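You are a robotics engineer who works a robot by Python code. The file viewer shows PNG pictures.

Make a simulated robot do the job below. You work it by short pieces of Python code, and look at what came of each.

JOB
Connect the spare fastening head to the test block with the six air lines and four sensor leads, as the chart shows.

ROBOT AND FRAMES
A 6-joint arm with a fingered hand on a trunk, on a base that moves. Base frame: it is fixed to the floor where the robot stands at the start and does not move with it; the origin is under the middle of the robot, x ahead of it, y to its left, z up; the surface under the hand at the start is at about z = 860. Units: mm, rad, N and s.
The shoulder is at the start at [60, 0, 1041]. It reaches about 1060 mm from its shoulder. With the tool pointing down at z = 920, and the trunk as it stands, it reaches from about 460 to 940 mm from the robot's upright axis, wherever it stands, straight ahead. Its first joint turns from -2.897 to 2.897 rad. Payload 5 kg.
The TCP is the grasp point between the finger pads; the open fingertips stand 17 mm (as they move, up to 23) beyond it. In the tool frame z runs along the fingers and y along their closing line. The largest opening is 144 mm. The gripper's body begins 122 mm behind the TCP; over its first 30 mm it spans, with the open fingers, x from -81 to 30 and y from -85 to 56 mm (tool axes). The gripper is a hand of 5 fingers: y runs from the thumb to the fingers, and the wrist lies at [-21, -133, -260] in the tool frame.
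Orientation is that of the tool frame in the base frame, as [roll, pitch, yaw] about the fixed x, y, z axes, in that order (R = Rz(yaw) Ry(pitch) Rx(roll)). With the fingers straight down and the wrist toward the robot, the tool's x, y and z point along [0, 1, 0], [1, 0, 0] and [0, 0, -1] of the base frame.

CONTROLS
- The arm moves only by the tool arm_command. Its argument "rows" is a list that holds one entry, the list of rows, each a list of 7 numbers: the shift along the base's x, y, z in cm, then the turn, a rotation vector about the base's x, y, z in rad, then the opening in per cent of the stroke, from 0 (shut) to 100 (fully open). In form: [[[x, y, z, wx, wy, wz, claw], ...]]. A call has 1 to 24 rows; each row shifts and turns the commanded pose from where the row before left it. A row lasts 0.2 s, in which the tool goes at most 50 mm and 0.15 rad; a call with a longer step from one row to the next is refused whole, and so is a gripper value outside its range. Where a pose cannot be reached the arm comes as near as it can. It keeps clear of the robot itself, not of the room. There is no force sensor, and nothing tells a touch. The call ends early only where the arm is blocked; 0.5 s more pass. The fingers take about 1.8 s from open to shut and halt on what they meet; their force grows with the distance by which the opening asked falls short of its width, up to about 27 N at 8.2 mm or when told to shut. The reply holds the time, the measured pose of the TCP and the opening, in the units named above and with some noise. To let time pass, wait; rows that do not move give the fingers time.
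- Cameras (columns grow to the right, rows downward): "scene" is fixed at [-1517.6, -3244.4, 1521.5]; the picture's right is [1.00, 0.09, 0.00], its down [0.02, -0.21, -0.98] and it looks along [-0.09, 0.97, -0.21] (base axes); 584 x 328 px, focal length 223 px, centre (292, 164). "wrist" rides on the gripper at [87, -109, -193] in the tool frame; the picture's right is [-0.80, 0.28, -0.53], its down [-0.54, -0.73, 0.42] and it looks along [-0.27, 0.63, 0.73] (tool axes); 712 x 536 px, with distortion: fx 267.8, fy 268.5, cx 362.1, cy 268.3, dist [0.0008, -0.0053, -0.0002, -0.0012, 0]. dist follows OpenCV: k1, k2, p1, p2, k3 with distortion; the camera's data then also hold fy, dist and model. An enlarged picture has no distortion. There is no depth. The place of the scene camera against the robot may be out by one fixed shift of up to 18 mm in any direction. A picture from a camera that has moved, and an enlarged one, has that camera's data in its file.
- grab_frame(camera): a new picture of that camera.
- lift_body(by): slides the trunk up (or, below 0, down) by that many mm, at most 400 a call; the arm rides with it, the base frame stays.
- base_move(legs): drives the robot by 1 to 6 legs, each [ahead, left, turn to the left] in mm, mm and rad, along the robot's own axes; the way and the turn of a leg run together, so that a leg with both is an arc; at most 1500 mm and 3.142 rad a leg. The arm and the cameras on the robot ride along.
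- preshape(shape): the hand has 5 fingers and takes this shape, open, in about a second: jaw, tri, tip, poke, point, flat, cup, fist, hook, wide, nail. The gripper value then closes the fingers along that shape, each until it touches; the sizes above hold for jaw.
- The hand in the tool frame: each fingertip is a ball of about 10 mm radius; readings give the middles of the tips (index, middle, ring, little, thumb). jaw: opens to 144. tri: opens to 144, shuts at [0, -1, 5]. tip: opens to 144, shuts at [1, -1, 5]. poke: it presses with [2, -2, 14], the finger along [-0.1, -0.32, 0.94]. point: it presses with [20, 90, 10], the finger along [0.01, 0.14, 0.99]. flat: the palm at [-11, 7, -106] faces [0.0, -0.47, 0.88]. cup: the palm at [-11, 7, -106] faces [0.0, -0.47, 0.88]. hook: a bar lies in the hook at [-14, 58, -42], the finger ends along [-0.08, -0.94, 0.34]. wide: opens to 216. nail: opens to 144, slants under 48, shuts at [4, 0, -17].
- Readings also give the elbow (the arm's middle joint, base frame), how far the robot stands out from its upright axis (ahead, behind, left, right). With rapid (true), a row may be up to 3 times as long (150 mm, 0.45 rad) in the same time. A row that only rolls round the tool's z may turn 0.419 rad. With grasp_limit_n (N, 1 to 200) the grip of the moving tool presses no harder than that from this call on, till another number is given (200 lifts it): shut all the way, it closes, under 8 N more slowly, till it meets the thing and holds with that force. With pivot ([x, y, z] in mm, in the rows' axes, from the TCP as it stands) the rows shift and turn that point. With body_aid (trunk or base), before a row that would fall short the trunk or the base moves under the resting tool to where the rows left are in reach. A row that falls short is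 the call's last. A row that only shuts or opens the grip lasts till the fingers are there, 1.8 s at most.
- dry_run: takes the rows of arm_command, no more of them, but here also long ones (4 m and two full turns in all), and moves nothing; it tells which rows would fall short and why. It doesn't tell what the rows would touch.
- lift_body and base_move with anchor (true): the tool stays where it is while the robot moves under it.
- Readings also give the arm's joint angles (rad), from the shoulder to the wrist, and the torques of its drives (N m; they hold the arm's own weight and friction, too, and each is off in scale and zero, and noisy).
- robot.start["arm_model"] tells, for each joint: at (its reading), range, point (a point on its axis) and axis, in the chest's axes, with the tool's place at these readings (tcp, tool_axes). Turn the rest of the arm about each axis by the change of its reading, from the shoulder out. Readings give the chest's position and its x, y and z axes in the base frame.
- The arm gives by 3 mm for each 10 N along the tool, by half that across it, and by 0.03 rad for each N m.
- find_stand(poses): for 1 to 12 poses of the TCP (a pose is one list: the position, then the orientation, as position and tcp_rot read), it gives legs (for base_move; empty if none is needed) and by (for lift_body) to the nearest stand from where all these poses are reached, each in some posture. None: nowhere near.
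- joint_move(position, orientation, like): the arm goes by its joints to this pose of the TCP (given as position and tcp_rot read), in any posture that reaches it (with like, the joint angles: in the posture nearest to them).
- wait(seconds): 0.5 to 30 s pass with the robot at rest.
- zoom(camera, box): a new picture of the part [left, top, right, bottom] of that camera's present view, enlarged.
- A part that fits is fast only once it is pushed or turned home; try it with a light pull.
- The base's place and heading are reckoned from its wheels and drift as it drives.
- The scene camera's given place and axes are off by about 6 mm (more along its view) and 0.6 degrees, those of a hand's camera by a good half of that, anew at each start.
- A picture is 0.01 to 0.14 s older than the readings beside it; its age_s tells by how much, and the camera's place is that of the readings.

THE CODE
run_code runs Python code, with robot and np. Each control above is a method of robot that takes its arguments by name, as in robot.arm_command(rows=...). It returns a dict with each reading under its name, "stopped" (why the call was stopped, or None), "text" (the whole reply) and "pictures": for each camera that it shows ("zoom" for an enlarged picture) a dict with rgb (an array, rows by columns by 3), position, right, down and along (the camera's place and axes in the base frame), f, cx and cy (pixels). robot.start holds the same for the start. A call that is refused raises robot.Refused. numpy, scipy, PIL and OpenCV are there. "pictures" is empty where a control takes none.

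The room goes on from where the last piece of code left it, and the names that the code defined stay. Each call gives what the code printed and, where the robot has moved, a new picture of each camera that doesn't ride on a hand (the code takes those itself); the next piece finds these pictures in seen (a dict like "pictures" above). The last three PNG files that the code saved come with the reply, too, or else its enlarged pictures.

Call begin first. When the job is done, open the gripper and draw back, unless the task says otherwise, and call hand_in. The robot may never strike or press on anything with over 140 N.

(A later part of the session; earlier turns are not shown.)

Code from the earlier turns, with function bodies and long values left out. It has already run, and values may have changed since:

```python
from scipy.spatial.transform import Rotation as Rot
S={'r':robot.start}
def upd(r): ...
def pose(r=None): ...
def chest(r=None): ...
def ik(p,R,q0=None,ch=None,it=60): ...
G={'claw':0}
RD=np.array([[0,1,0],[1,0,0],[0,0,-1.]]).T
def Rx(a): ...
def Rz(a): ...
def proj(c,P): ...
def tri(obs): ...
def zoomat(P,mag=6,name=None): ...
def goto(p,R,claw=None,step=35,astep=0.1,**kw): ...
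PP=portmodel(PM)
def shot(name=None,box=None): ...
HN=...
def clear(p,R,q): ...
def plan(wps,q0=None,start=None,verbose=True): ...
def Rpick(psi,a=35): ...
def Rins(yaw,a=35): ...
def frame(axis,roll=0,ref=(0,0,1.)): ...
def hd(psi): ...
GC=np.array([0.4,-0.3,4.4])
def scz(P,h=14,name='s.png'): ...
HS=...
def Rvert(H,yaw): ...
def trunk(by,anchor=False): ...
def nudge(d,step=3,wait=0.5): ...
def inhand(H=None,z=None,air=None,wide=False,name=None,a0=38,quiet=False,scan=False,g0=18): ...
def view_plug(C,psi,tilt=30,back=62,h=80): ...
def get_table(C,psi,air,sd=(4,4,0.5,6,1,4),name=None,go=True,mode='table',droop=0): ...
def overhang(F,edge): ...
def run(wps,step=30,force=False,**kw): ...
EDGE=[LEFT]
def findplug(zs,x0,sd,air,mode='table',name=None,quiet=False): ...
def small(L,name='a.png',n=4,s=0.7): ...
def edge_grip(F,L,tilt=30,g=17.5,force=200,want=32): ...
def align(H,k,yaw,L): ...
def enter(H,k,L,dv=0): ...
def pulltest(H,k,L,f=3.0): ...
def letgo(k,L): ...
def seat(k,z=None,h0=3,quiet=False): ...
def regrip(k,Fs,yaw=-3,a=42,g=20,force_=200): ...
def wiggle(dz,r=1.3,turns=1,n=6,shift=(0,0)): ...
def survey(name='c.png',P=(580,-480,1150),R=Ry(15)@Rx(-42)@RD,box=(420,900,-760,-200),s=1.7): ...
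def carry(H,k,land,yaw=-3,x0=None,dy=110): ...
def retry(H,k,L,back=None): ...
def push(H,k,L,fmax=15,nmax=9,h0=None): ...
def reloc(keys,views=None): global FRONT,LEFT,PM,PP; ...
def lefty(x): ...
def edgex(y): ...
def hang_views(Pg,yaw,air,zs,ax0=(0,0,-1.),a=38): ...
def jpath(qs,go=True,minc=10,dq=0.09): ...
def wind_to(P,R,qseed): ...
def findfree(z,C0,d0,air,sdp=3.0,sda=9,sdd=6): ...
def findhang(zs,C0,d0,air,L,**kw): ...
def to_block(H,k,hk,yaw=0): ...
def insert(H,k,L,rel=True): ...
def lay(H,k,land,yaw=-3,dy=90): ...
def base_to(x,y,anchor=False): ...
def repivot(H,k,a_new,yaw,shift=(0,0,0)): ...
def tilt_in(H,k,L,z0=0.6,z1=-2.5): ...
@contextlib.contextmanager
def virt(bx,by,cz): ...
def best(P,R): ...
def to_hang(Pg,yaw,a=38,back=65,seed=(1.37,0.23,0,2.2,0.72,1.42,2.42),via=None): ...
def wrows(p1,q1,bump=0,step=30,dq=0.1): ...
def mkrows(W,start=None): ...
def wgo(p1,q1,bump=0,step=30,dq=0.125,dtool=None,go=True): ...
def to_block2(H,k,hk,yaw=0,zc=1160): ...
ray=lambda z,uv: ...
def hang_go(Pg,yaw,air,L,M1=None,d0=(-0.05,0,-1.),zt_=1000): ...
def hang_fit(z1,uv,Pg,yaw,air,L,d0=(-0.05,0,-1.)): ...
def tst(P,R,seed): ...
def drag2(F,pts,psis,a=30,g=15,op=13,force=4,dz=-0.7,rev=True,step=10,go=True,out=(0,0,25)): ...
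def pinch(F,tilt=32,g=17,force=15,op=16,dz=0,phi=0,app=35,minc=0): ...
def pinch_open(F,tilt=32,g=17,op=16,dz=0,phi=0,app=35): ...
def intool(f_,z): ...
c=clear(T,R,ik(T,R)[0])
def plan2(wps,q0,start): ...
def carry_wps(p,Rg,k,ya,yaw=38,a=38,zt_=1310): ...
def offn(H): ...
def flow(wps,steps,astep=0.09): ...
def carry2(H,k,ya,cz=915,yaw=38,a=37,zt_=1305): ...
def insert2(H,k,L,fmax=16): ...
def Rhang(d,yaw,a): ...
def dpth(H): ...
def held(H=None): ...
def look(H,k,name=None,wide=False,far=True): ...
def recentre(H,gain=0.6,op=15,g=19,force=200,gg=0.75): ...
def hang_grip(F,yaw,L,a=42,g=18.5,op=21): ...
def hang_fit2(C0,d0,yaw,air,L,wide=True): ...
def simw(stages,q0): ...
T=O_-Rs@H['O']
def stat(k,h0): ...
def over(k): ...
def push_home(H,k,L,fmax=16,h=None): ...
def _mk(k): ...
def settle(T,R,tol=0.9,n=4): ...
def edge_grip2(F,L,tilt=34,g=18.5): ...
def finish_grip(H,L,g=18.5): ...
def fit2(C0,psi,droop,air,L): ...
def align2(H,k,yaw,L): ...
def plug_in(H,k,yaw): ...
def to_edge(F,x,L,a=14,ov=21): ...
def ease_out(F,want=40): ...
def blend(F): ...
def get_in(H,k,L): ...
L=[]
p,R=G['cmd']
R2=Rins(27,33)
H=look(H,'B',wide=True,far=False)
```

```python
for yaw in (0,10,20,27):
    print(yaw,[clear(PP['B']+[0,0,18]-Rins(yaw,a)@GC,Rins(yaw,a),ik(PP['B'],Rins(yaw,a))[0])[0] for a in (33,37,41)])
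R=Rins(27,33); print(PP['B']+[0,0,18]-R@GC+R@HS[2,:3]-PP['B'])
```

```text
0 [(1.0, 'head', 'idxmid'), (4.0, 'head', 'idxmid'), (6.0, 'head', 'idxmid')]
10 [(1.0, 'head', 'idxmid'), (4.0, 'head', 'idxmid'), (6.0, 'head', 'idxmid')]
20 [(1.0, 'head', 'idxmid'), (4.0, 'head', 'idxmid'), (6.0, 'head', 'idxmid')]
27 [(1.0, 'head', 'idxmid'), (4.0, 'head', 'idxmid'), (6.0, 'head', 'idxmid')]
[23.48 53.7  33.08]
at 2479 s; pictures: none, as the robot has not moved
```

```python
def align3(H,k,L):
    for it in range(5):
        e=H['e']; nudge([-e[0]*0.9,-e[1]*0.9,(6.0 if e[2]>12 else 3.0)-e[2]],step=5); H=look(H,k,far=False,wide=e[2]>12); e=H['e']
        assert H['tilt']>8
        if abs(e@H['l'])<1.0 and abs(e@H['v'])<1.8 and e[2]<5.5: break
    L.append(H['im']); return H
L=[]
try:
    H=align3(H,'B',L); H,ok=get_in(H,'B',L); print('entered',ok,'over',over('B'))
finally:
    if L: small(L,n=3,s=0.9)
```

```text
hand tip [33.94 -0.3  15.59] tilt 20.8 skew 0.0 grip -20.5 off [ 0.75  0.34 -1.98] pri [0.57 0.59 0.66] 91 / 220 22:8.4 23:8.3 20:7.9
rings [('B', np.float64(0.83))] dx [-0.88  0.34 -0.19] [-0.04 -0.09  0.01] res 0.14221546491136672
tip-port [2.09 1.84 5.57] depth 0.66 lat 2.70 lean [-5.76 11.05]
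   dp 2.1 s 8.4
hand tip [33.36 -1.5  16.02] tilt 21.5 skew -2.0 grip -20.9 off [ 0.51  0.37 -1.25] pri [0.62 1.11 0.16] 108 / 220 21:8.6 21:8.6 21:8.5
rings [('B', np.float64(0.79))] dx [ 0.01 -0.08  0.01] [0.01 0.   0.  ] res 0.016997967053663996
tip-port [-0.78 -1.42  2.68] depth 0.16 lat -1.61 lean [-7.07  9.57]
   dp 1.3 s 8.6
hand tip [32.6   3.44 18.88] tilt 26.9 skew 6.5 grip -20.5 off [ 0.76  0.4  -1.59] pri [0.67 1.69 0.85] 101 / 220 26:8.4 26:8.3 27:8.1
rings [('B', np.float64(0.83))] dx [-0.63 -0.49 -0.02] [ 0.05 -0.07  0.02] res 0.11010460366164389
tip-port [ 5.67 -0.49  1.78] depth 4.95 lat 2.81 lean [2.85 8.63]
   dp 1.8 s 8.4
hand tip [33.47  0.57 17.26] tilt 23.4 skew 1.8 grip -20.9 off [ 0.64  0.21 -1.5 ] pri [ 0.34  0.45 -0.02] 105 / 229 25:8.0 25:7.9 27:7.8
rings [('B', np.float64(0.81))] dx [-0.32 -1.39  0.1 ] [ 0.13 -0.03  0.02] res 0.19587703886472535
tip-port [-2.77  0.57  3.62] depth -2.61 lat -1.08 lean [-2.83  9.5 ]
   dp 1.6 s 8.0
hand tip [33.73 -0.6  17.14] tilt 19.9 skew -1.8 grip -21.6 off [-0.16  0.47  0.48] pri [ 0.79 -0.14 -0.4 ] 116 / 229 20:9.0 20:8.8 21:8.8
rings [('B', np.float64(0.82))] dx [-0.68 -0.43 -0.04] [ 0.05 -0.07  0.02] res 0.1197858694999236
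tip-port [-2.11 -0.46  3.52] depth -1.48 lat -1.57 lean [-7.65 11.07]
   dp -0.5 s 9.0
free [710.4 -72.9 952.2] 9.3 [ 0.6 13.3  5.6] [ -0.2 -14.    3.4] [ -1.13 -27.64 -17.8   -0.6   -1.13   0.36]
in [713.3 -72.7 946.1] 9.3 [ 0.6 13.3  5.6] [ -1.5 -14.3   2.7] [ -1.44 -24.79 -15.47  -0.23  -0.66   0.46]
F [ 0.26 -0.46  3.61]
hand tip [33.45 -1.19 16.48] tilt 20.3 skew -2.8 grip -21.9 off [ 0.09  0.7  -0.15] pri [1.16 0.61 0.27] 118 / 220 20:8.3 23:8.3 20:8.0
rings [('B', np.float64(0.74))] dx [-0.48 -0.24 -0.03] [ 0.03 -0.05  0.01] res 0.09803251495766942
tip-port [-0.11  0.35 -1.02] depth -0.29 lat 0.23 lean [-8.32 10.17]
   dp 0.2 s 8.3
circled [ 2.01 -1.6   3.21]
hand tip [33.24  0.68 18.02] tilt 23.3 skew 0.9 grip -21.4 off [ 0.22  0.7  -0.53] pri [1.16 0.83 0.57] 120 / 220 23:7.6 21:7.6 24:7.6
rings [('B', np.float64(0.76))] dx [-0.38 -0.62  0.04] [ 0.07 -0.04  0.02] res 0.11932569054047971
tip-port [ 2.21 -1.42 -3.49] depth 2.63 lat 0.07 lean [-3.63  9.2 ]
   dp 0.6 s 7.6
entered True over [ 3.01 -7.   32.02]
at 2508 s; pictures: scene, a.png
```

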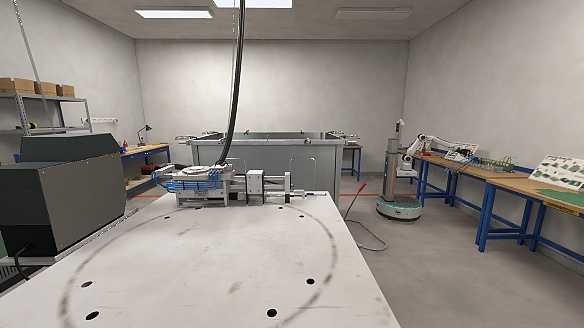

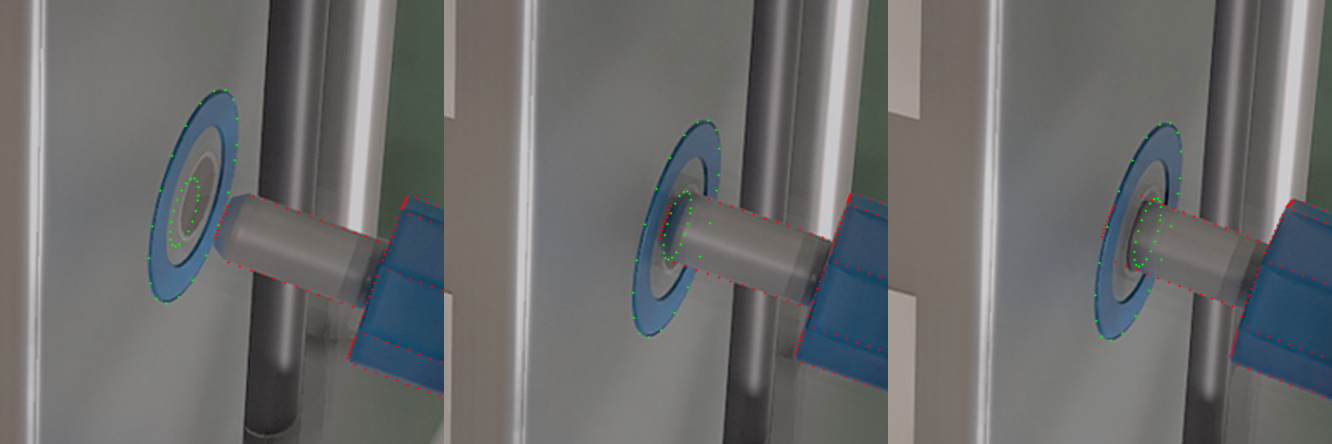

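```python
L=[]
try: ok=push_home(H,'B',L); print('home',ok)
finally:
    if L: small(L,n=2,s=1)
```

```text
over [ 3.01 -7.  ]
over [ 1.02 -4.21]
gap 6.8 top [0.62 0.08] over [ 1.02 -1.01] s 8.1 F [ 2.26 -2.92  3.34] z 939.8
gap 5.4 top [0.56 0.48] over [-0.48  0.88] s 8.0 F [ 1.93 -3.1   6.98] z 938.4
gap 4.1 top [0.61 0.41] over [-1.57  0.18] s 7.9 F [ 2.95 -2.83  9.52] z 937.5
gap -1.3 top [ 1.84 -0.73] over [-0.07 -0.32] s 6.7 F [ 2.34 -2.9   8.59] z 934.0
gap -1.0 top [ 1.15 -0.58] over [-0.26 -1.42] s 6.9 F [ 3.54 -3.86 10.86] z 932.5
gap -0.8 top [-0.33 -0.77] over [-0.36 -1.42] s 5.8 F [ 3.68 -4.46 13.99] z 932.3
pull 935.0:2.8 935.3:0.9 933.1:-0.6 933.4:-4.4
seat B gap -0.1 xy [ 0.6  -0.39] lean [ 0.13 -0.45] s 11.0
home True
at 2533 s; pictures: scene, a.png
```

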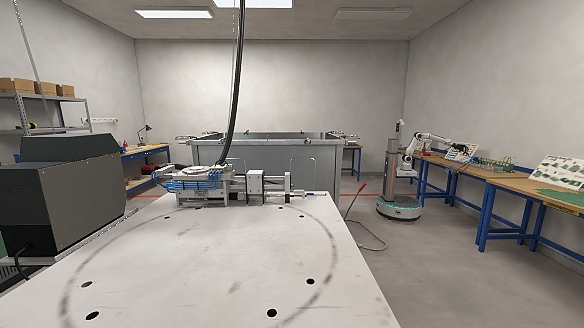

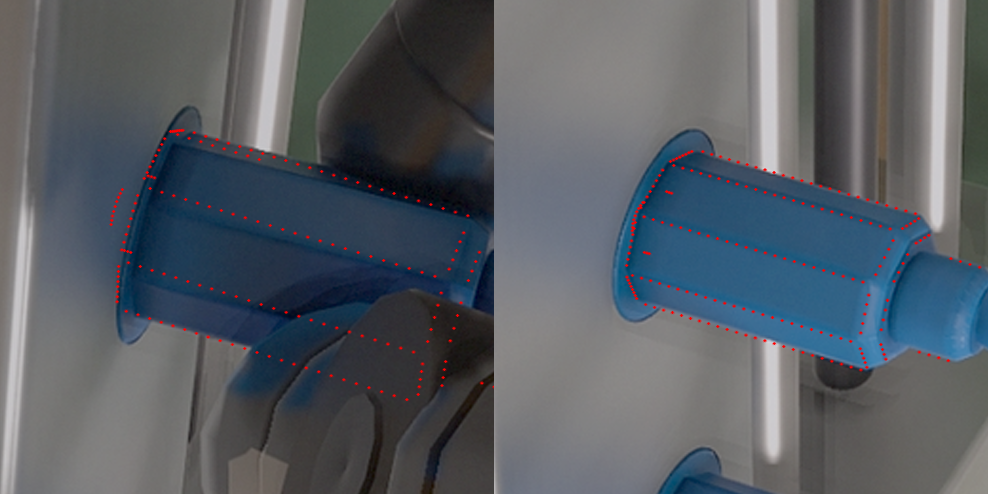

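```python
p,R=G['cmd']; run([(p+[-40,30,110],R),(np.array([540,200,1100.]),Rpick(92,0))])
trunk(885-chest()[0][2],False)
P,R=view_plug(np.array([641,484.]),92,tilt=16,back=55); run([(P+[-30,0,50],R),(P+[-10,0,0],R)]); upd(robot.wait(seconds=0.5))
F=get_table([641,484],91,True,go=False,name='a.png')
x=625; ye=lefty(x)+20
print(drag2(F,[(636,510),(629,545),(x,ye)],[95,97,96],a=14,rev=False,g=21,go=False))
Rg=Rpick(98,34); pg=np.array([x,ye,864.]); qg,e=ik(pg,Rg); print(qg,e,clear(pg,Rg,qg)[:3])
b=S['r']['robot x, y, heading']
for cz in (925,945):
    with virt(b[0],b[1],cz):
        pg=np.array([x,ye,864.+cz-885]); qg,e=ik(pg,Rg,qg)
        for yaw in (12,22): print(cz,yaw,plan2(carry_wps(pg-[0,0,30],Rg,'A',215,yaw=yaw,a=37,zt_=1305)+[(PP['A']+[0,0,25],Rins(yaw,37))],qg,(pg,Rg)))
```

```text
chest [-111.3, 146.7, 885.9] [ 538.7  201.1 1068.7]
plug C [641.94 481.44 866.99] psi 91.3 droop 0.1 roll -1 s 13.7 oh 0.0 188 / 229
wp [642.42 473.   913.14] q [-0.42  0.48  0.    1.23 -0.29  0.87  0.27] err 0.0 jump 0.08 |j6| 0.87 lim 1.19 (30.0, 'chart', 'idxmid')
wp [642.42 473.   890.14] q [-0.42  0.49  0.    1.28 -0.28  0.8   0.29] err 0.0 jump 0.06 |j6| 0.80 lim 1.24 (19.0, 'chart', 'idxmid')
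wp [642.42 473.   878.14] q [-0.42  0.49  0.    1.3  -0.27  0.77  0.3 ] err 0.0 jump 0.03 |j6| 0.77 lim 1.26 (13.0, 'chart', 'idxmid')
wp [636.43 508.58 878.14] q [-0.46  0.53  0.    1.25 -0.25  0.79  0.26] err 0.0 jump 0.05 |j6| 0.79 lim 1.21 (13.0, 'chart', 'midPIP')
wp [629.47 543.59 878.14] q [-0.51  0.57  0.    1.19 -0.27  0.82  0.27] err 0.0 jump 0.05 |j6| 0.82 lim 1.16 (22.0, 'chart', 'midPIP')
wp [625.45 575.75 878.14] q [-0.56  0.61  0.    1.13 -0.34  0.85  0.36] err 0.0 jump 0.09 |j6| 0.85 lim 1.09 (28.0, 'table', 'thIP')
True
[-0.43  0.55  0.    1.35  0.45  0.57 -0.08] 0.0005938771069689769 [(9.0, 'table', 'litPIP'), (16.0, 'chart', 'litPIP'), (321.0, 'wall', 'midPIP')]
925 12 err 0 m6 0.63 j2 -0.25 lim 0.46 jump 0.21 end6 0.63
925 22 err 0 m6 0.38 j2 -0.25 lim 0.46 jump 0.21 end6 0.38
945 12 err 0 m6 0.62 j2 -0.24 lim 0.56 jump 0.20 end6 0.62
945 22 err 0 m6 0.37 j2 -0.24 lim 0.55 jump 0.20 end6 0.37
at 2542 s; pictures: scene, a.png
```

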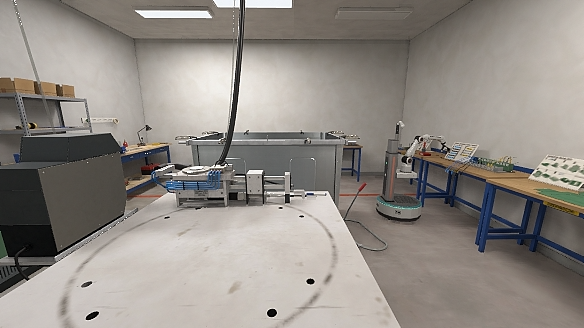

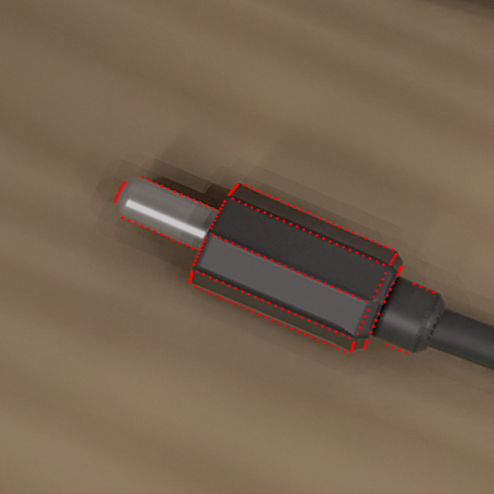

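```python
x=612; ye=lefty(x)+20; L=[]
z=drag2(F,[(630,508),(618,545),(x,ye)],[97,100,98],a=14,rev=False,g=21,op=12,dz=-1.2,step=11)
F=get_table([x,ye+2],98,True,mode='edge',sd=(4,6,2,7,6,12),droop=8); L.append(F['im']); small(L,n=1,s=1); shot('w.png')
```

```text
settle 1 [-0.62  0.2   1.06] cmd [ 0.26  0.27 -0.35]
down [641.8 472.3 877.5] 17.3 [ 0.5 18.   5.1] [ -0.2 -19.8   5.1] [ -1.34 -30.18 -17.17  -0.32  -2.31   0.19]
shut [642.8 472.3 878.8] 2.9 [ 2.  10.8  5.8] [ -0.8 -13.3   3.6] [ -1.28 -28.14 -16.67  -0.4   -1.98   0.09]
drag [632.1 505.7 881.3] 1.1 [ 2.3 10.7  6.4] [  0.2 -11.1   3.7] [ -2.74 -25.97 -14.13   0.1   -1.6    0.05]
drag [618.8 541.1 880.6] 1.2 [ 2.3 10.7  6.4] [  0.2 -11.1   3.7] [ -2.68 -26.48 -14.15   0.13  -1.45   0.05]
drag [612.7 574.4 878. ] 0.1 [1.7 6.7 5.5] [ 0.3 -9.1  3.6] [ -0.82 -30.76 -16.8   -0.41  -2.23   0.07]
LOST
plug C [613.53 574.26 862.  ] psi 97.7 droop 8.0 roll -3 s 16.6 oh 31.8 205 / 225
at 2558 s; pictures: scene, a.png, w.png
```

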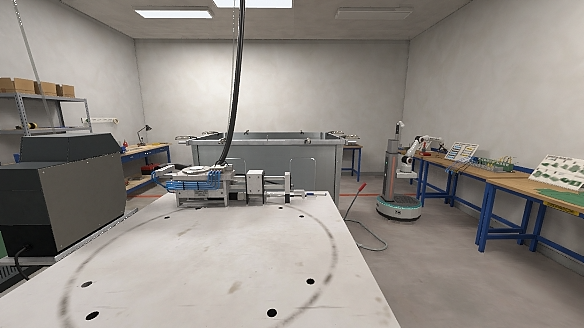

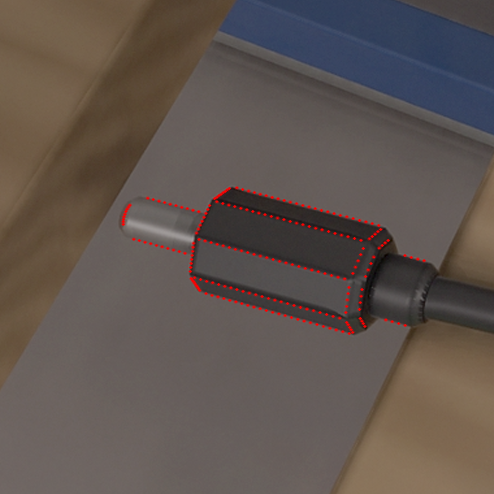

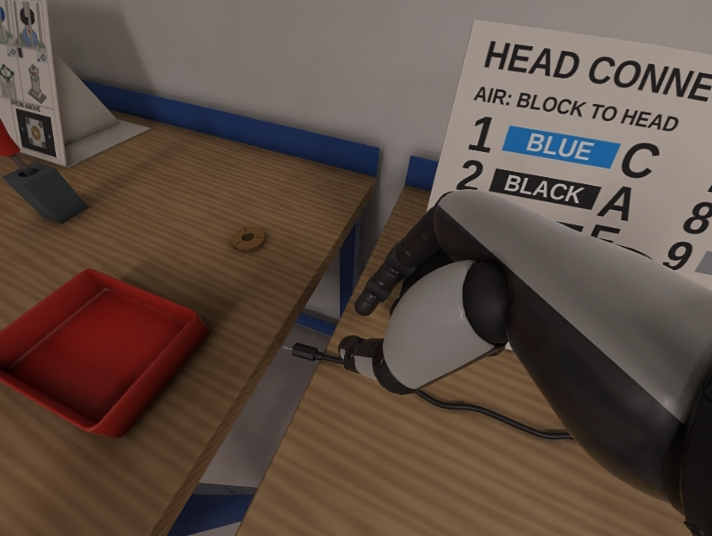

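```python
def fit2(C0,psi,droop,air,L,views=((-8,8,60,58),(18,22,62,62))):
    d0=np.r_[hd(psi)[:2]*np.cos(np.radians(droop)),-np.sin(np.radians(droop))]; Fs=[]
    for dps,tl,back,h in views:
        P,R=view_plug(np.array(C0,float),psi+dps,tilt=tl,back=back,h=h); c=clear(P,R,ik(P,R)[0])[0]; assert c[0]>15,c
        run([(P,R)]); upd(robot.wait(seconds=0.5))
        f_=findfree(zoomat(C0,6),np.array(C0,float),d0,air,sdp=3,sda=8,sdd=6); Fs.append(f_); L.append(f_['im']); print('view',f_['C'],f_['M'][:,2],'s %.1f'%f_['s'])
        if f_['s']>7: C0=f_['C']; d0=f_['M'][:,2]
    C,e=tri([(f['z'],proj(f['z'],f['C'])) for f in Fs]); w=np.array([max(f['s'],1)**2 for f in Fs]); w/=w.sum()
    Cm=sum(wi*(f['C']+3.5*(f['z']['position']-f['C'])/np.linalg.norm(f['z']['position']-f['C'])) for wi,f in zip(w,Fs)); d=sum(wi*f['M'][:,2] for wi,f in zip(w,Fs)); d/=np.linalg.norm(d)
    Cf=0.35*C+0.65*Cm; F=dict(C=Cf,O=Cf+14*d,M=frame(d,0,Fs[int(w.argmax())]['M'][:,1]),air=air,s=min(f['s'] for f in Fs))
    F['psi']=np.degrees(np.arctan2(d[1],d[0]))%360; F['droop']=-np.degrees(np.arcsin(d[2])); F['ax']=hd(F['psi']); F['oh']=overhang(F,EDGE[0])
    print('tri',C,np.array(e),'size',Cm,'final',Cf,'psi %.1f droop %.1f oh %.1f'%(F['psi'],F['droop'],F['oh']),'axis z at edge %.1f'%(F['O'][2]+F['oh']*np.tan(np.radians(F['droop']))))
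    return F
L=[]; DP=1.9
try:
    F['C']=F['C']+[-0.8,0,0.8]; F['O']=F['O']+[-0.8,0,0.8]
    C0=ease_out(F,want=41); F=blend(fit2(C0,F['psi'],12,True,L,views=((-18,5,60,58),(3,25,58,66)))); assert F['s']>8
    H=edge_grip2(F,L,tilt=min(34,49-F['droop']))
finally:
    if L: small(L,n=3,s=0.9)
```

```text
settle 2 [0.12 0.75 0.26] cmd [-0.46  0.35 -0.84]
at [613.8 570.2 867.4] 23.6 [ 0.3 21.9  6.6] [ -0.1 -21.5   4.3] [ -1.16 -29.72 -17.48   0.33  -2.     0.05]
shut [613.8 570.2 867.3] 7.3 [ 1.4 13.5  7.2] [  0.5 -16.8   4.7] [ -1.17 -30.07 -17.45   0.34  -2.03   0.05]
view [614.98 583.08 850.99] [-0.13  0.97 -0.18] s 12.7
view [613.35 584.97 854.45] [-0.14  0.98 -0.17] s 15.3
tri [612.13 583.88 858.47] [0. 0.] size [612.92 583.82 856.29] final [612.64 583.84 857.05] psi 98.0 droop 10.0 oh 41.4 axis z at edge 861.9
an 5 phi -2 tilt 34 need 15.5 g1 18.5 (7.0, 'table', 'thIP')
settle 0 [-0.35 -0.12 -0.65] cmd [ 0.64 -0.12  1.34]
at [613.5 576.6 861.7] 20.3 [ 0.  21.   5.1] [  0.3 -23.5   4.9] [ -1.27 -29.88 -17.29   0.59  -1.58   0.06]
shut [613.5 576.6 861.7] 5.7 [ 0.2 13.4  5.4] [ -0.2 -17.3   4.9] [ -1.3  -29.71 -17.13   0.57  -1.56   0.05]
hand tip [23.92 -0.65 26.78] tilt 46.6 skew 0.6 grip -18.0 off [ 1.84  0.55 -1.75] pri [ 0.91  0.04 -0.59] 157 / 225 46:13.4 47:13.3 46:13.2
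   dp 2.5
full [613.5 576.6 861.7] 5.5 [ 3.5 12.4  6.4] [ -0.8 -15.1   4.1] [ -1.27 -29.9  -17.3    0.62  -1.6    0.08]
hand tip [24.67 -3.67 24.9 ] tilt 46.6 skew -5.6 grip -16.2 off [ 2.5   0.27 -2.33] pri [ 0.44  0.85 -0.31] 150 / 225 46:13.1 46:13.1 46:13.0
   dp 3.4
at 2580 s; pictures: scene, a.png
```

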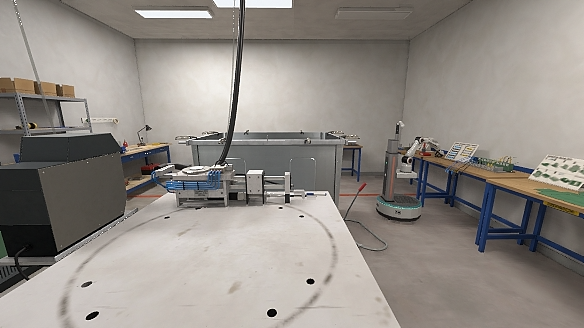

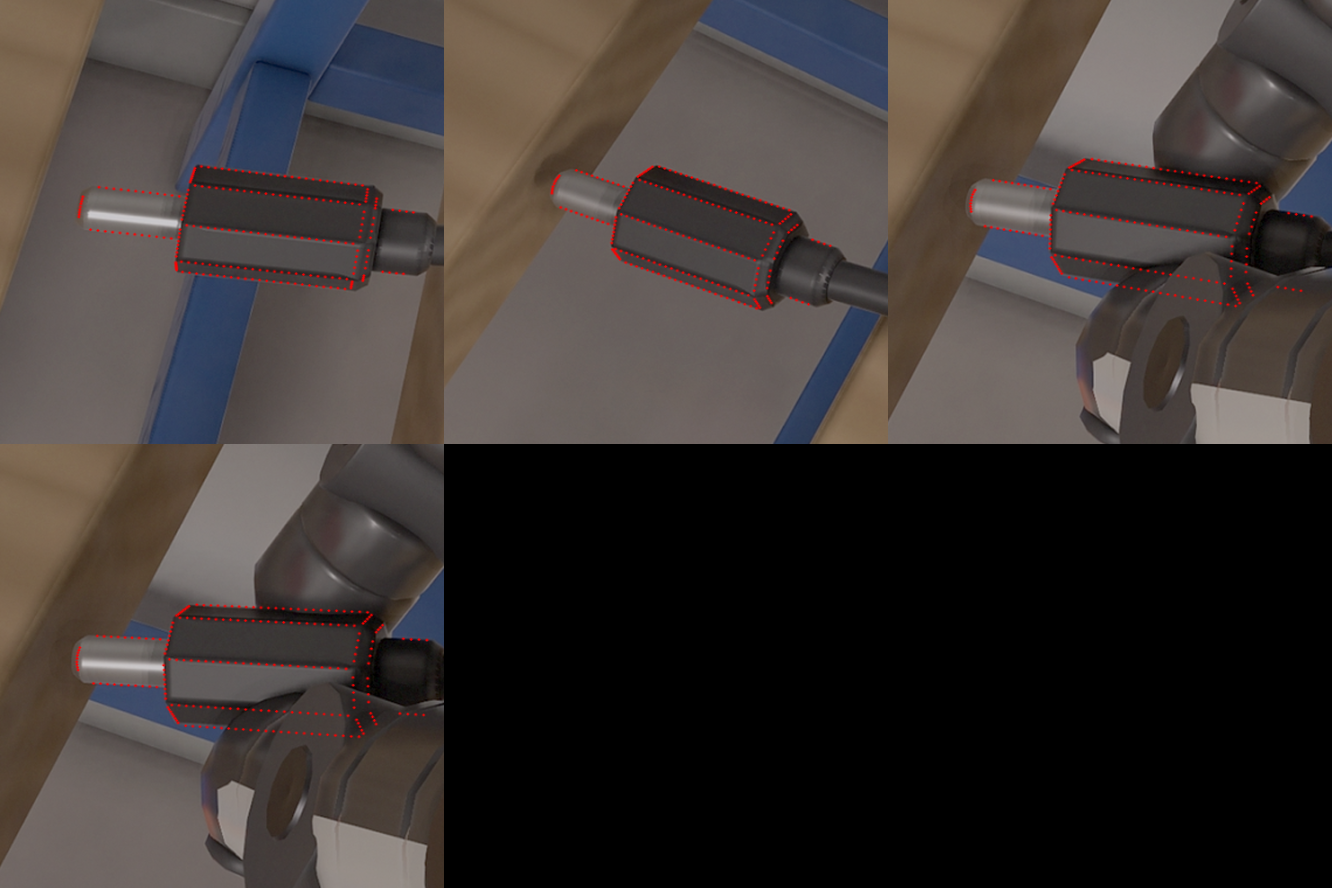

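```python
trunk(935-chest()[0][2]); p,Rg=pose(); W=carry_wps(p-[0,0,30],Rg,'A',215,yaw=22,a=37,zt_=1305)
W[0]=(p+[-40,-5,70],Rg); W[1]=(np.array([455,480,1150.]),Rpick(100,14)); W[2]=(np.array([420,350,1290.]),Rpick(97,-12))
ok,q=plan(W,verbose=False); assert ok
flow(W[:4],[25,28,28,22]); zq=shot(); flow(W[4:],[22,22,24,22]); upd(robot.wait(seconds=0.5)); held()
H=inhand(H,wide=True); print('dp',dpth(H)); small([H['im']],n=1,s=1); shot('w.png'); scz(np.array([560,-50,900.]),h=20,name='s.png')
```

```text
chest [-111.0, 147.7, 934.2] [614.3 576.7 910.5]
hand tip [27.76 -2.89 21.79] tilt 35.3 skew -3.5 grip -17.5 off [ 1.2   0.43 -1.65] pri [ 0.72 -0.   -0.09] 130 / 229 35:11.5 35:11.5 36:11.5
dp 2.0358661335914374
at 2600 s; pictures: scene, a.png, w.png, s.png
```

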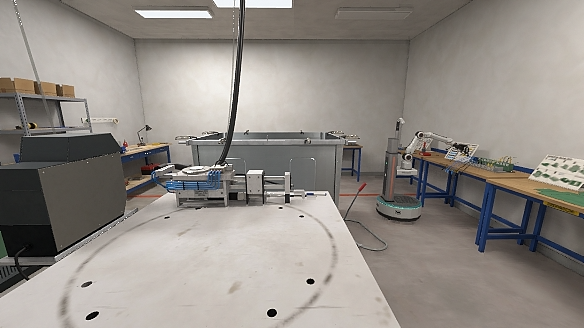

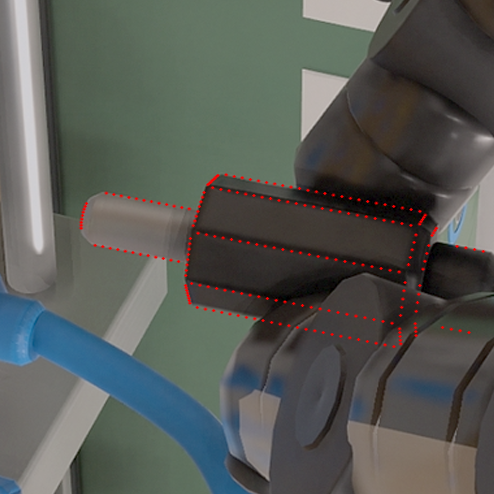

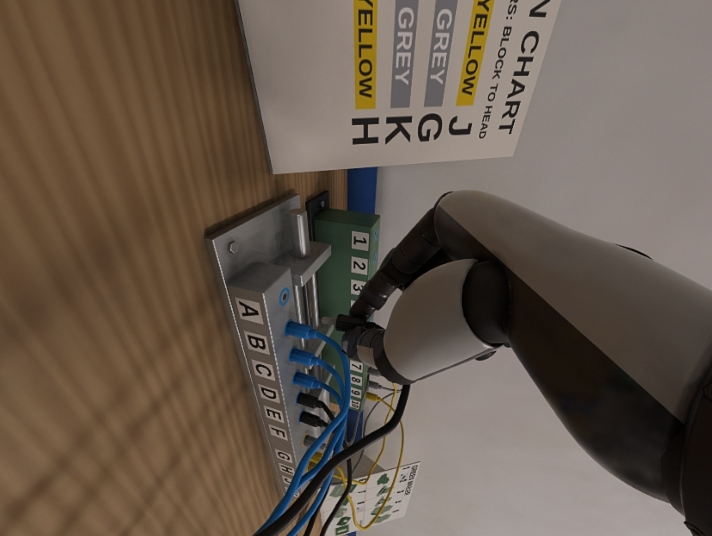

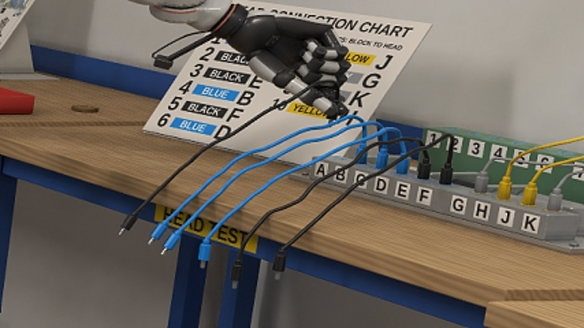

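```python
def align2(H,k,yaw,L,amin=33,amax=56):
    def Rv(H):
        if amin<=H['tilt']<=amax: return Rvert(H,yaw)
        return Rins(yaw,float(np.clip(H['tilt'],amin,amax)))
    R=Rv(H); T=PP[k]+[0,0,18]-R@GC; c=clear(T,R,ik(T,R)[0]); print(c[:2]); assert c[0][0]>=1
    goto(PP[k]+[0,0,8]-R@H['tip'],R,step=10,astep=0.05); upd(robot.wait(seconds=0.5)); H=look(H,k,wide=True,far=False)
    for it in range(5):
        assert 12<H['tilt']<72
        e=H['e']; p,R0=G['cmd']; R=Rv(H)
        if np.hypot(*H['d'][:2])>np.radians(8) and np.linalg.norm(Rot.from_matrix(R@R0.T).as_rotvec())>np.radians(6):
            tip=p+R0@H['tip']+[-e[0]*0.9,-e[1]*0.9,5-e[2]]; goto(tip-R@H['tip'],R,step=6,astep=0.06); upd(robot.wait(seconds=0.5))
        else: nudge([-e[0]*0.8,-e[1]*0.8,3.0-e[2]])
        H=look(H,k,far=False); e=H['e']
        if abs(e@H['l'])<1.2 and abs(e@H['v'])<2.2 and np.hypot(*H['d'][:2])<np.radians(15): break
    L.append(H['im']); return H
H,ok=plug_in(H,'A',20)
```

```text
[(6.0, 'head', 'idxmid'), (69.0, 'table', 'thIP')]
hand tip [29.96 -0.54 20.93] tilt 36.5 skew 0.6 grip -17.5 off [ 2.05  0.51 -2.79] pri [ 0.84 -0.34  0.83] 102 / 202 37:11.2 37:11.1 37:10.9
rings [('A', np.float64(0.78))] dx [-0.95 -0.64 -0.04] [ 0.07 -0.1   0.03] res 0.16049897630022406
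tip-port [0.94 2.67 7.31] depth -1.07 lat 2.62 lean [3.88 0.26]
   dp 3.5 s 11.2
hand tip [27.43 -3.52 22.29] tilt 38.1 skew -4.2 grip -17.9 off [ 2.13  0.73 -2.64] pri [1.22 0.15 0.5 ] 111 / 218 38:9.2 38:9.1 38:9.1
rings [('A', np.float64(0.81))] dx [-0.    0.11 -0.02] [-0.01 -0.   -0.  ] res 0.0218514780030286
tip-port [-1.6  -3.44  3.22] depth 1.05 lat -3.65 lean [-0.07 -2.78]
   dp 3.4 s 9.2
hand tip [26.63 -3.64 24.09] tilt 42.2 skew -4.4 grip -17.4 off [ 2.29  0.47 -2.47] pri [ 0.79  1.38 -0.35] 133 / 227 42:9.1 42:9.0 37:8.9
rings [('A', np.float64(0.81))] dx [-0.25 -0.31  0.02] [ 0.03 -0.03  0.01] res 0.059271862712263694
tip-port [-0.91 -0.98  3.22] depth -0.02 lat -1.34 lean [ 1.22 -6.79]
   dp 3.4 s 9.1
hand tip [28.65  2.16 24.04] tilt 41.0 skew 5.8 grip -17.8 off [ 1.75  0.37 -2.06] pri [0.62 0.93 0.92] 131 / 216 41:10.3 40:10.2 41:10.1
rings [('A', np.float64(0.81))] dx [ 0.32 -0.85  0.19] [0.09 0.04 0.01] res 0.1426429628999401
tip-port [5.16 2.47 1.9 ] depth 2.18 lat 5.28 lean [10.2  -2.22]
   dp 2.7 s 10.3
hand tip [26.87 -2.12 24.3 ] tilt 40.4 skew -2.3 grip -18.2 off [ 1.79  0.4  -2.07] pri [0.67 0.16 0.66] 120 / 218 40:11.9 41:11.5 44:10.9
rings [('A', np.float64(1.0))] dx [-0.02 -0.52  0.08] [ 0.06 -0.    0.01] res 0.0774535866144534
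tip-port [-2.17 -2.04  6.12] depth -0.18 lat -2.97 lean [-7.87 -2.28]
   dp 2.7 s 11.9
hand tip [26.19 -4.98 25.05] tilt 42.3 skew -7.4 grip -18.4 off [ 1.37  0.39 -1.43] pri [ 0.65 -0.35 -0.08] 118 / 227 42:11.5 42:11.4 42:11.3
rings [('A', np.float64(1.0))] dx [-0.37  0.18 -0.09] [-0.02 -0.04  0.  ] res 0.05713351918170279
tip-port [-1.98 -3.25  4.54] depth 0.65 lat -3.75 lean [-4.61 -3.62]
   dp 2.0 s 11.5
free [707.1 -26.2 951.9] 3.8 [ 2.9 12.6  5.6] [ -1.1 -15.7   3.9] [ -1.49 -27.71 -17.9   -0.87  -1.27   0.29]
in [710.7 -23.6 946.6] 4.2 [ 2.9 12.6  5.6] [  0.9 -15.7   3.5] [ -1.47 -23.63 -14.2   -0.28  -0.87   0.51]
F [ 1.61 -0.32  5.33]
hand tip [28.12 -1.17 24.72] tilt 41.2 skew -1.3 grip -18.8 off [ 1.39  0.7  -1.56] pri [1.16 1.11 1.02] 119 / 218 41:10.2 40:10.0 41:9.9
rings [('A', np.float64(0.86))] dx [-0.85 -0.68  0.01] [ 0.07 -0.09  0.03] res 0.13453230385446438
tip-port [ 2.43  2.52 -0.49] depth 0.15 lat 3.50 lean [ 1.24 -0.3 ]
   dp 2.1 s 10.2
in [706.  -26.6 945.1] 4.1 [ 0.9 11.9  4.9] [  1.3 -16.3   4.1] [ -1.13 -27.75 -17.63  -0.93  -1.17   0.3 ]
F [ 0.94  0.27 -0.03]
hand tip [25.01  0.53 26.51] tilt 49.2 skew 3.2 grip -18.2 off [ 2.81  0.5  -2.46] pri [0.84 0.86 0.98] 103 / 198 48:10.6 48:10.5 42:10.1
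rings [('A', np.float64(0.89))] dx [-0.6  -0.28 -0.03] [ 0.03 -0.07  0.02] res 0.09890735092104205
tip-port [ 2.7  -2.59 -1.53] depth 3.74 lat -0.20 lean [ 7.91 -6.13]
   dp 3.7 s 10.6
entered True
over [-2.46 -1.95]
gap 10.5 top [-0.58  2.06] over [ 0.76 -0.44] s 8.3 F [1.88 0.84 2.55] z 940.9
gap 7.4 top [-0.57  1.94] over [ 0.56 -1.44] s 7.7 F [3.21 0.78 3.45] z 940.4
gap 6.6 top [-0.8  2.2] over [ 0.98 -0.65] s 8.0 F [ 3.5  -0.03  7.08] z 937.1
gap 4.3 top [0.29 1.07] over [ 0.39 -1.25] s 8.3 F [ 5.19 -0.9  10.17] z 936.9
gap 2.5 top [-0.79  1.46] over [-0.28 -1.39] s 8.3 F [ 4.69 -1.67 10.15] z 933.5
gap 0.4 top [-1.34  0.18] over [-0.29 -1.59] s 6.1 F [ 4.66 -1.72 10.55] z 931.8
gap -0.1 top [-1.23 -0.69] over [-0.68 -1.58] s 6.1 F [ 6.77 -1.84 11.94] z 931.6
gap -0.2 top [-0.94 -0.91] over [-1.  -2.2] s 5.9 F [ 7.04 -3.85 14.57] z 932.2
pull 932.7:3.2 933.0:1.5 932.5:-1.3 932.7:-3.1
seat A gap -0.1 xy [ 0.06 -0.23] lean [ 1.89 -0.11] s 13.1
home True
at 2665 s; pictures: scene, a.png
```

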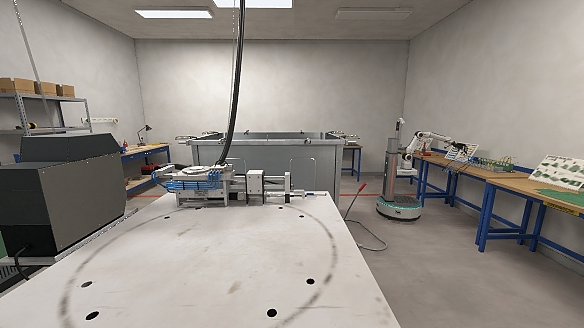

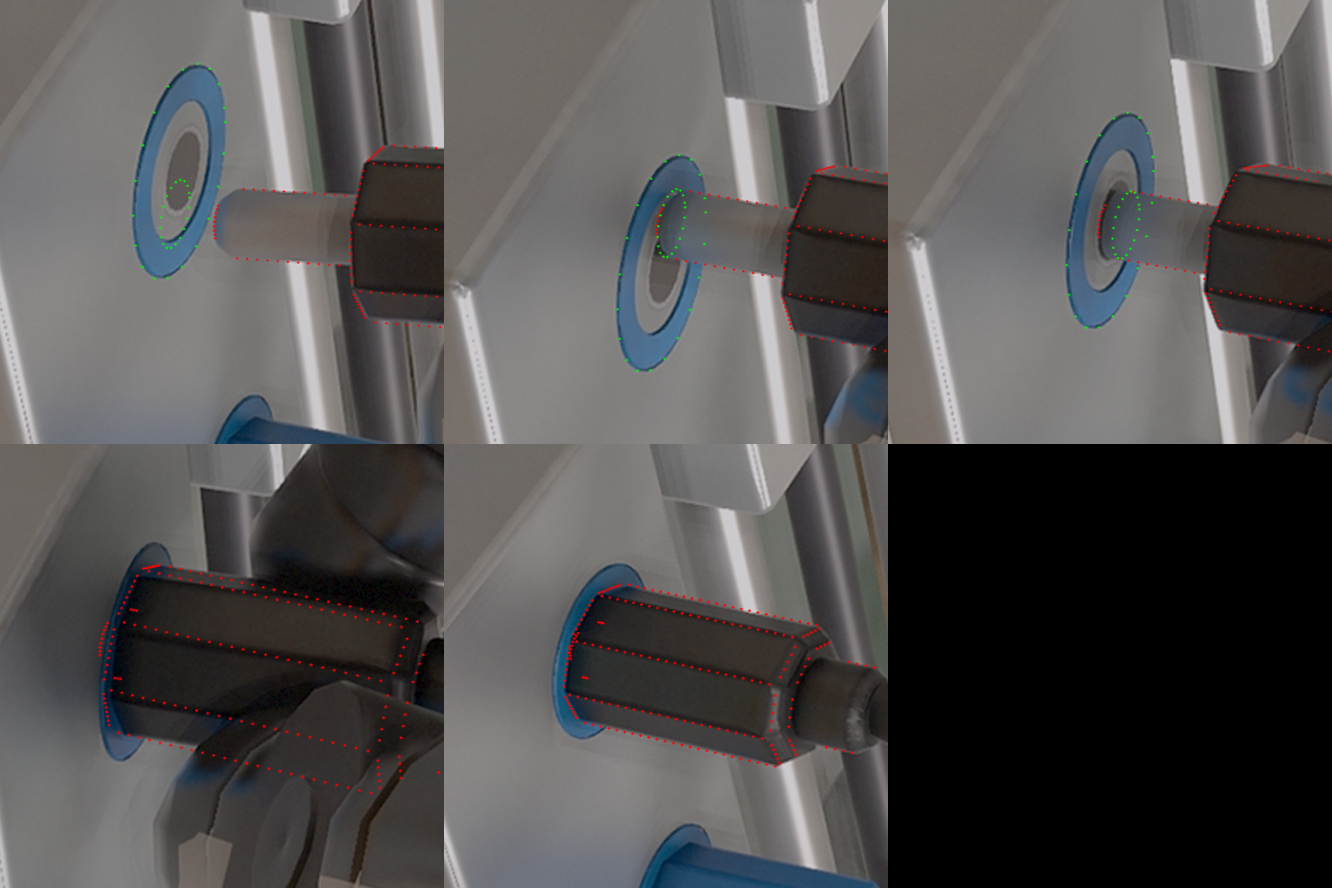

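```python
p,R=G['cmd']; run([(p+[-40,30,120],R)])
d1=survey('c.png',P=(540,-120,1200),R=Rz(10)@Rx(-22)@RD,box=(300,860,-480,220),s=1.4); zA=zoomat([400,-110,800],1.6,name='a.png')
run([(np.array([440,-250,1100.]),Rz(10)@Rx(-35)@RD)]); upd(robot.wait(seconds=0.5)); zB=zoomat([400,-110,800],1.3,name='b.png')
```

```text
at 2672 s; pictures: scene, c.png, a.png, b.png
```

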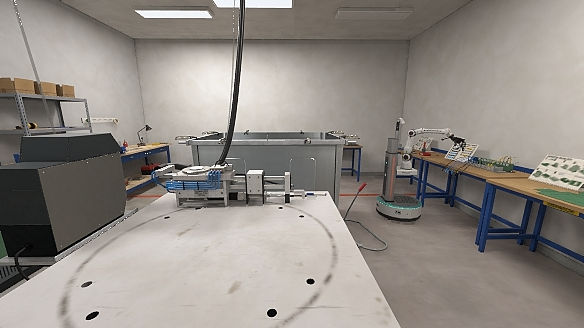

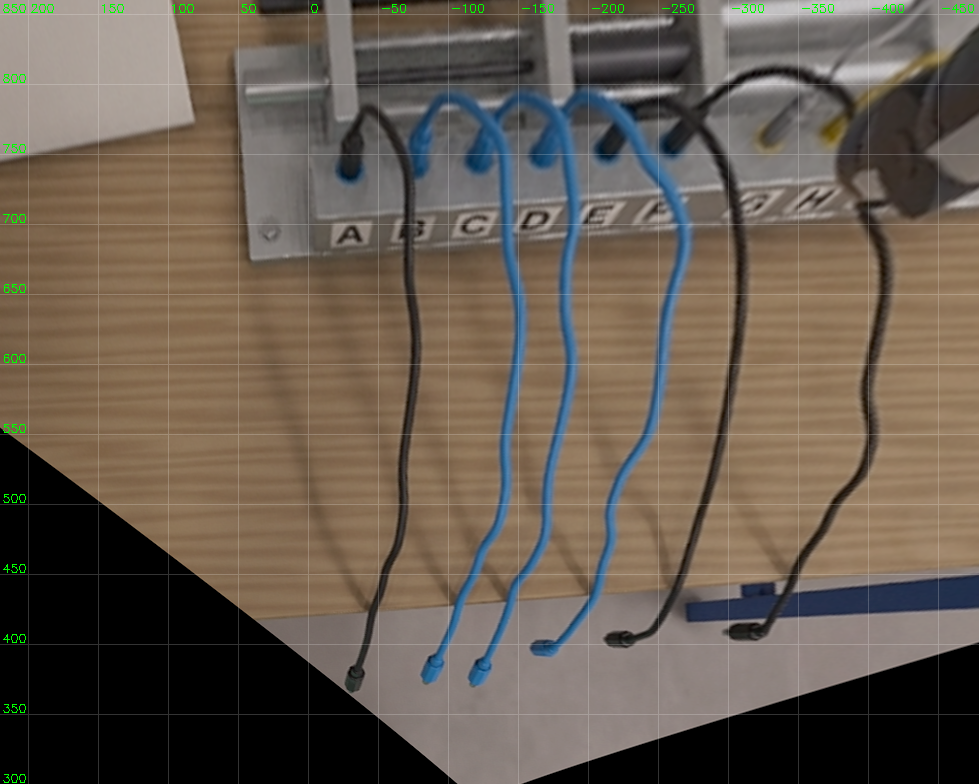

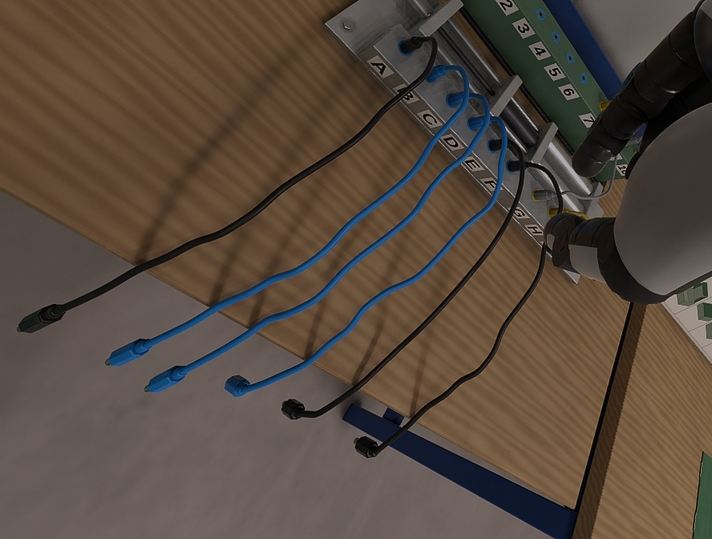

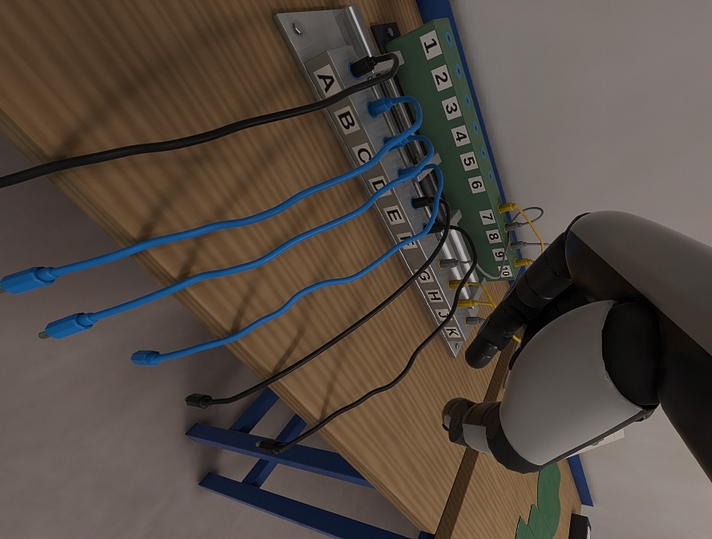

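```python
HP={}
for k,ua,ub in (('B',(128,352),(27,281)),('C',(165,379),(70,325)),('D',(237,385),(145,358)),('E',(292,408),(198,401)),('F',(366,447),(270,445))):
    C,e=tri([(zA,ua),(zB,ub)]); HP[k]=C; print(k,C,np.array(e),'out %.0f'%(edgex(C[1])-C[0]))
v=ray(zA,(40,318)); HP['A']=zA['position']+v*(795-zA['position'][2])/v[2]; print(HP['A'])
for k,ua,ub in (('B',((107,362),(150,343)),((-2,291),(55,270))),('C',((146,389),(187,370)),((41,336),(95,317)))):
    t,_=tri([(zA,ua[0]),(zB,ub[0])]); b_,_=tri([(zA,ua[1]),(zB,ub[1])]); print(k,(t-b_)/np.linalg.norm(t-b_),np.linalg.norm(t-b_))
sn=[1.35,0.1,0,2.1,-1.65,-1.6,0.3]
for b in ((50,60,910),(50,130,910),(50,200,910),(20,130,910)):
    with virt(*b):
        print('==',b)
        for k,pk,yaw in (('D','6',0),('F','5',0)):
            R=Rins(85,43); pre=HP[k]-55*R[:,2]-30*R[:,0]
            print(' ',k,tst(HP[k],R,sn),'| top',tst(np.r_[pre[:2],1000],R,sn),'| port',tst(PP[pk]+[0,0,25],Rins(yaw,40),[0,0.7,0,0.9,-1.2,1,-0.2]))
```

```text
B [ 379.39 -104.33  791.77] [0.8 0.8] out 49
C [ 376.57 -144.41  789.26] [1.05 1.05] out 55
D [ 396.71 -200.84  780.82] [0.15 0.15] out 39
E [ 404.09 -272.57  764.77] [0.73 0.73] out 37
F [ 409.16 -350.49  811.51] [0.31 0.31] out 38
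[370.98 -39.09 795.  ]
B [-0.45  0.02 -0.89] 52.27773149076947
C [-0.49  0.02 -0.87] 49.52099269317217
== (50, 60, 910)
  D [ 1.31  0.13  2.29 -1.77 -1.69  0.1 ] e0 | top [ 1.36 -0.18  2.02 -1.44 -2.31  0.83] e0 | port [ 0.12  0.68  0.96 -1.08  0.9  -0.29] e0
  F [ 1.35  0.43  1.78 -1.7  -1.92  0.34] e0 | top [ 1.39  0.24  1.55 -1.37 -2.41  0.92] e0 | port [ 0.06  0.65  1.01 -1.14  0.94 -0.22] e0
== (50, 130, 910)
  D [ 1.35  0.29  2.07 -1.76 -1.77  0.16] e0 | top [ 1.39  0.01  1.83 -1.43 -2.35  0.85] e0 | port [ 0.23  0.74  0.87 -0.97  0.84 -0.41] e0
  F [ 1.38  0.6   1.51 -1.65 -2.04  0.46] e0 | top [ 1.41  0.44  1.27 -1.26 -2.54  1.07] e0 | port [ 0.17  0.69  0.95 -1.04  0.87 -0.32] e0
== (50, 200, 910)
  D [ 1.37  0.44  1.84 -1.74 -1.86  0.24] e0 | top [ 1.41  0.2   1.6  -1.37 -2.42  0.91] e0 | port [ 0.32  0.84  0.69 -0.83  0.84 -0.59] e0
  F [ 1.4   0.8   1.18 -1.55 -2.2   0.64] e0 | top [ 1.42  0.7   0.87 -0.98 -2.81  1.41] e0 | port [ 0.27  0.76  0.83 -0.92  0.82 -0.47] e0
== (20, 130, 910)
  D [ 1.28  0.31  2.05 -1.74 -1.73  0.17] e0 | top [ 1.32  0.03  1.81 -1.45 -2.27  0.84] e0 | port [ 0.22  0.9   0.59 -0.93  0.95 -0.54] e0
  F [ 1.33  0.61  1.48 -1.64 -2.01  0.48] e0 | top [ 1.36  0.46  1.24 -1.29 -2.47  1.06] e0 | port [ 0.16  0.83  0.72 -1.01  0.95 -0.43] e0
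at 2672 s; pictures: none, as the robot has not moved
```

```python
run([(np.array([480,-120,1170.]),Rins(10,58))]); base_to(50,80); trunk(910-chest()[0][2],True)
PB=PP['C'].copy()
vw=[(np.array([800,-130,1130.]),Rins(10,58)),(np.array([830,-80,1090.]),Rins(32,50))]
reloc(['1','2','3','4','5','6'],vw); shot('w.png')
HD={k:np.array([-0.03,0,-1.]) for k in 'DEF'}; HD.update({k:np.array([-0.47,0.02,-0.88]) for k in 'ABC'})
def nbr_clear(T,R,skip):
    P=T+HS[:,:3]@R.T; out=[]
    for k,C in HP.items():
        if k in skip: continue
        e=np.array([edgex(C[1]),C[1]+(PP[k][1]-C[1])*0.05,864.]); b=C-22*HD[k]
        pts=[(C+t*HD[k],7.5) for t in (-12,0,12,26)]+[(b+(e-b)*t+[-5,0,4]*np.ones(3)*np.sin(np.pi*t),3) for t in np.linspace(0,1,10)]+[(e+[t,0,t*0.6],3) for t in (15,30,50,80)]
        d=np.array([[np.linalg.norm(P[i]-q)-r-HS[i,3] for q,r in pts] for i in range(len(P))]).min(1); out.append((round(float(d.min())),k,HN[int(d.argmin())]))
    return sorted(out)[:2]
for yaw in (85,100,110,120):
    R=Rhang(HD['D'],yaw,47); T=HP['D']+[0,0,5]-R@GC; print(yaw,nbr_clear(T,R,'D'),clear(T,R,ik(T,R,sn)[0])[0],tst(T,R,sn),tst(np.r_[T[:2],980],R,sn))
```

```text
base [57.7, 78.5, -0.013] None [ 646.  -186.9 1169. ]
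chest [56.8, 79.1, 910.1] [ 646.4 -187.3 1168.6]
reloc ['1', '2', '3', '4', '5', '6', '1', '2', '3', '4', '5', '6'] shift [-1.12 -0.54] rot -0.15 res 1.28
85 [(-1, 'C', 'idxmid'), (32, 'B', 'idxmid')] (24.0, 'table', 'ringPIP') [ 1.29  0.14  2.19 -1.83 -1.71  0.25] e0 [ 1.29 -0.09  1.94 -1.56 -2.21  0.85] e0
100 [(12, 'C', 'idxmid'), (22, 'E', 'thIP')] (30.0, 'table', 'litPIP') [ 1.23  0.26  2.03 -1.87 -1.9   0.25] e0 [ 1.23  0.05  1.79 -1.47 -2.48  0.9 ] e0
110 [(17, 'E', 'thIP'), (21, 'C', 'idx')] (33.0, 'table', 'litPIP') [ 1.19  0.34  1.93 -1.9  -2.02  0.25] e0 [ 1.19  0.14  1.69 -1.36 -2.69  0.98] e0
120 [(13, 'E', 'thIP'), (21, 'C', 'idx')] (29.0, 'table', 'thIP') [ 1.14  0.4   1.84 -1.91 -2.14  0.25] e0 [ 1.24  1.93  0.03  2.86 -2.86  3.  ] e1055
at 2682 s; pictures: scene, w.png
```

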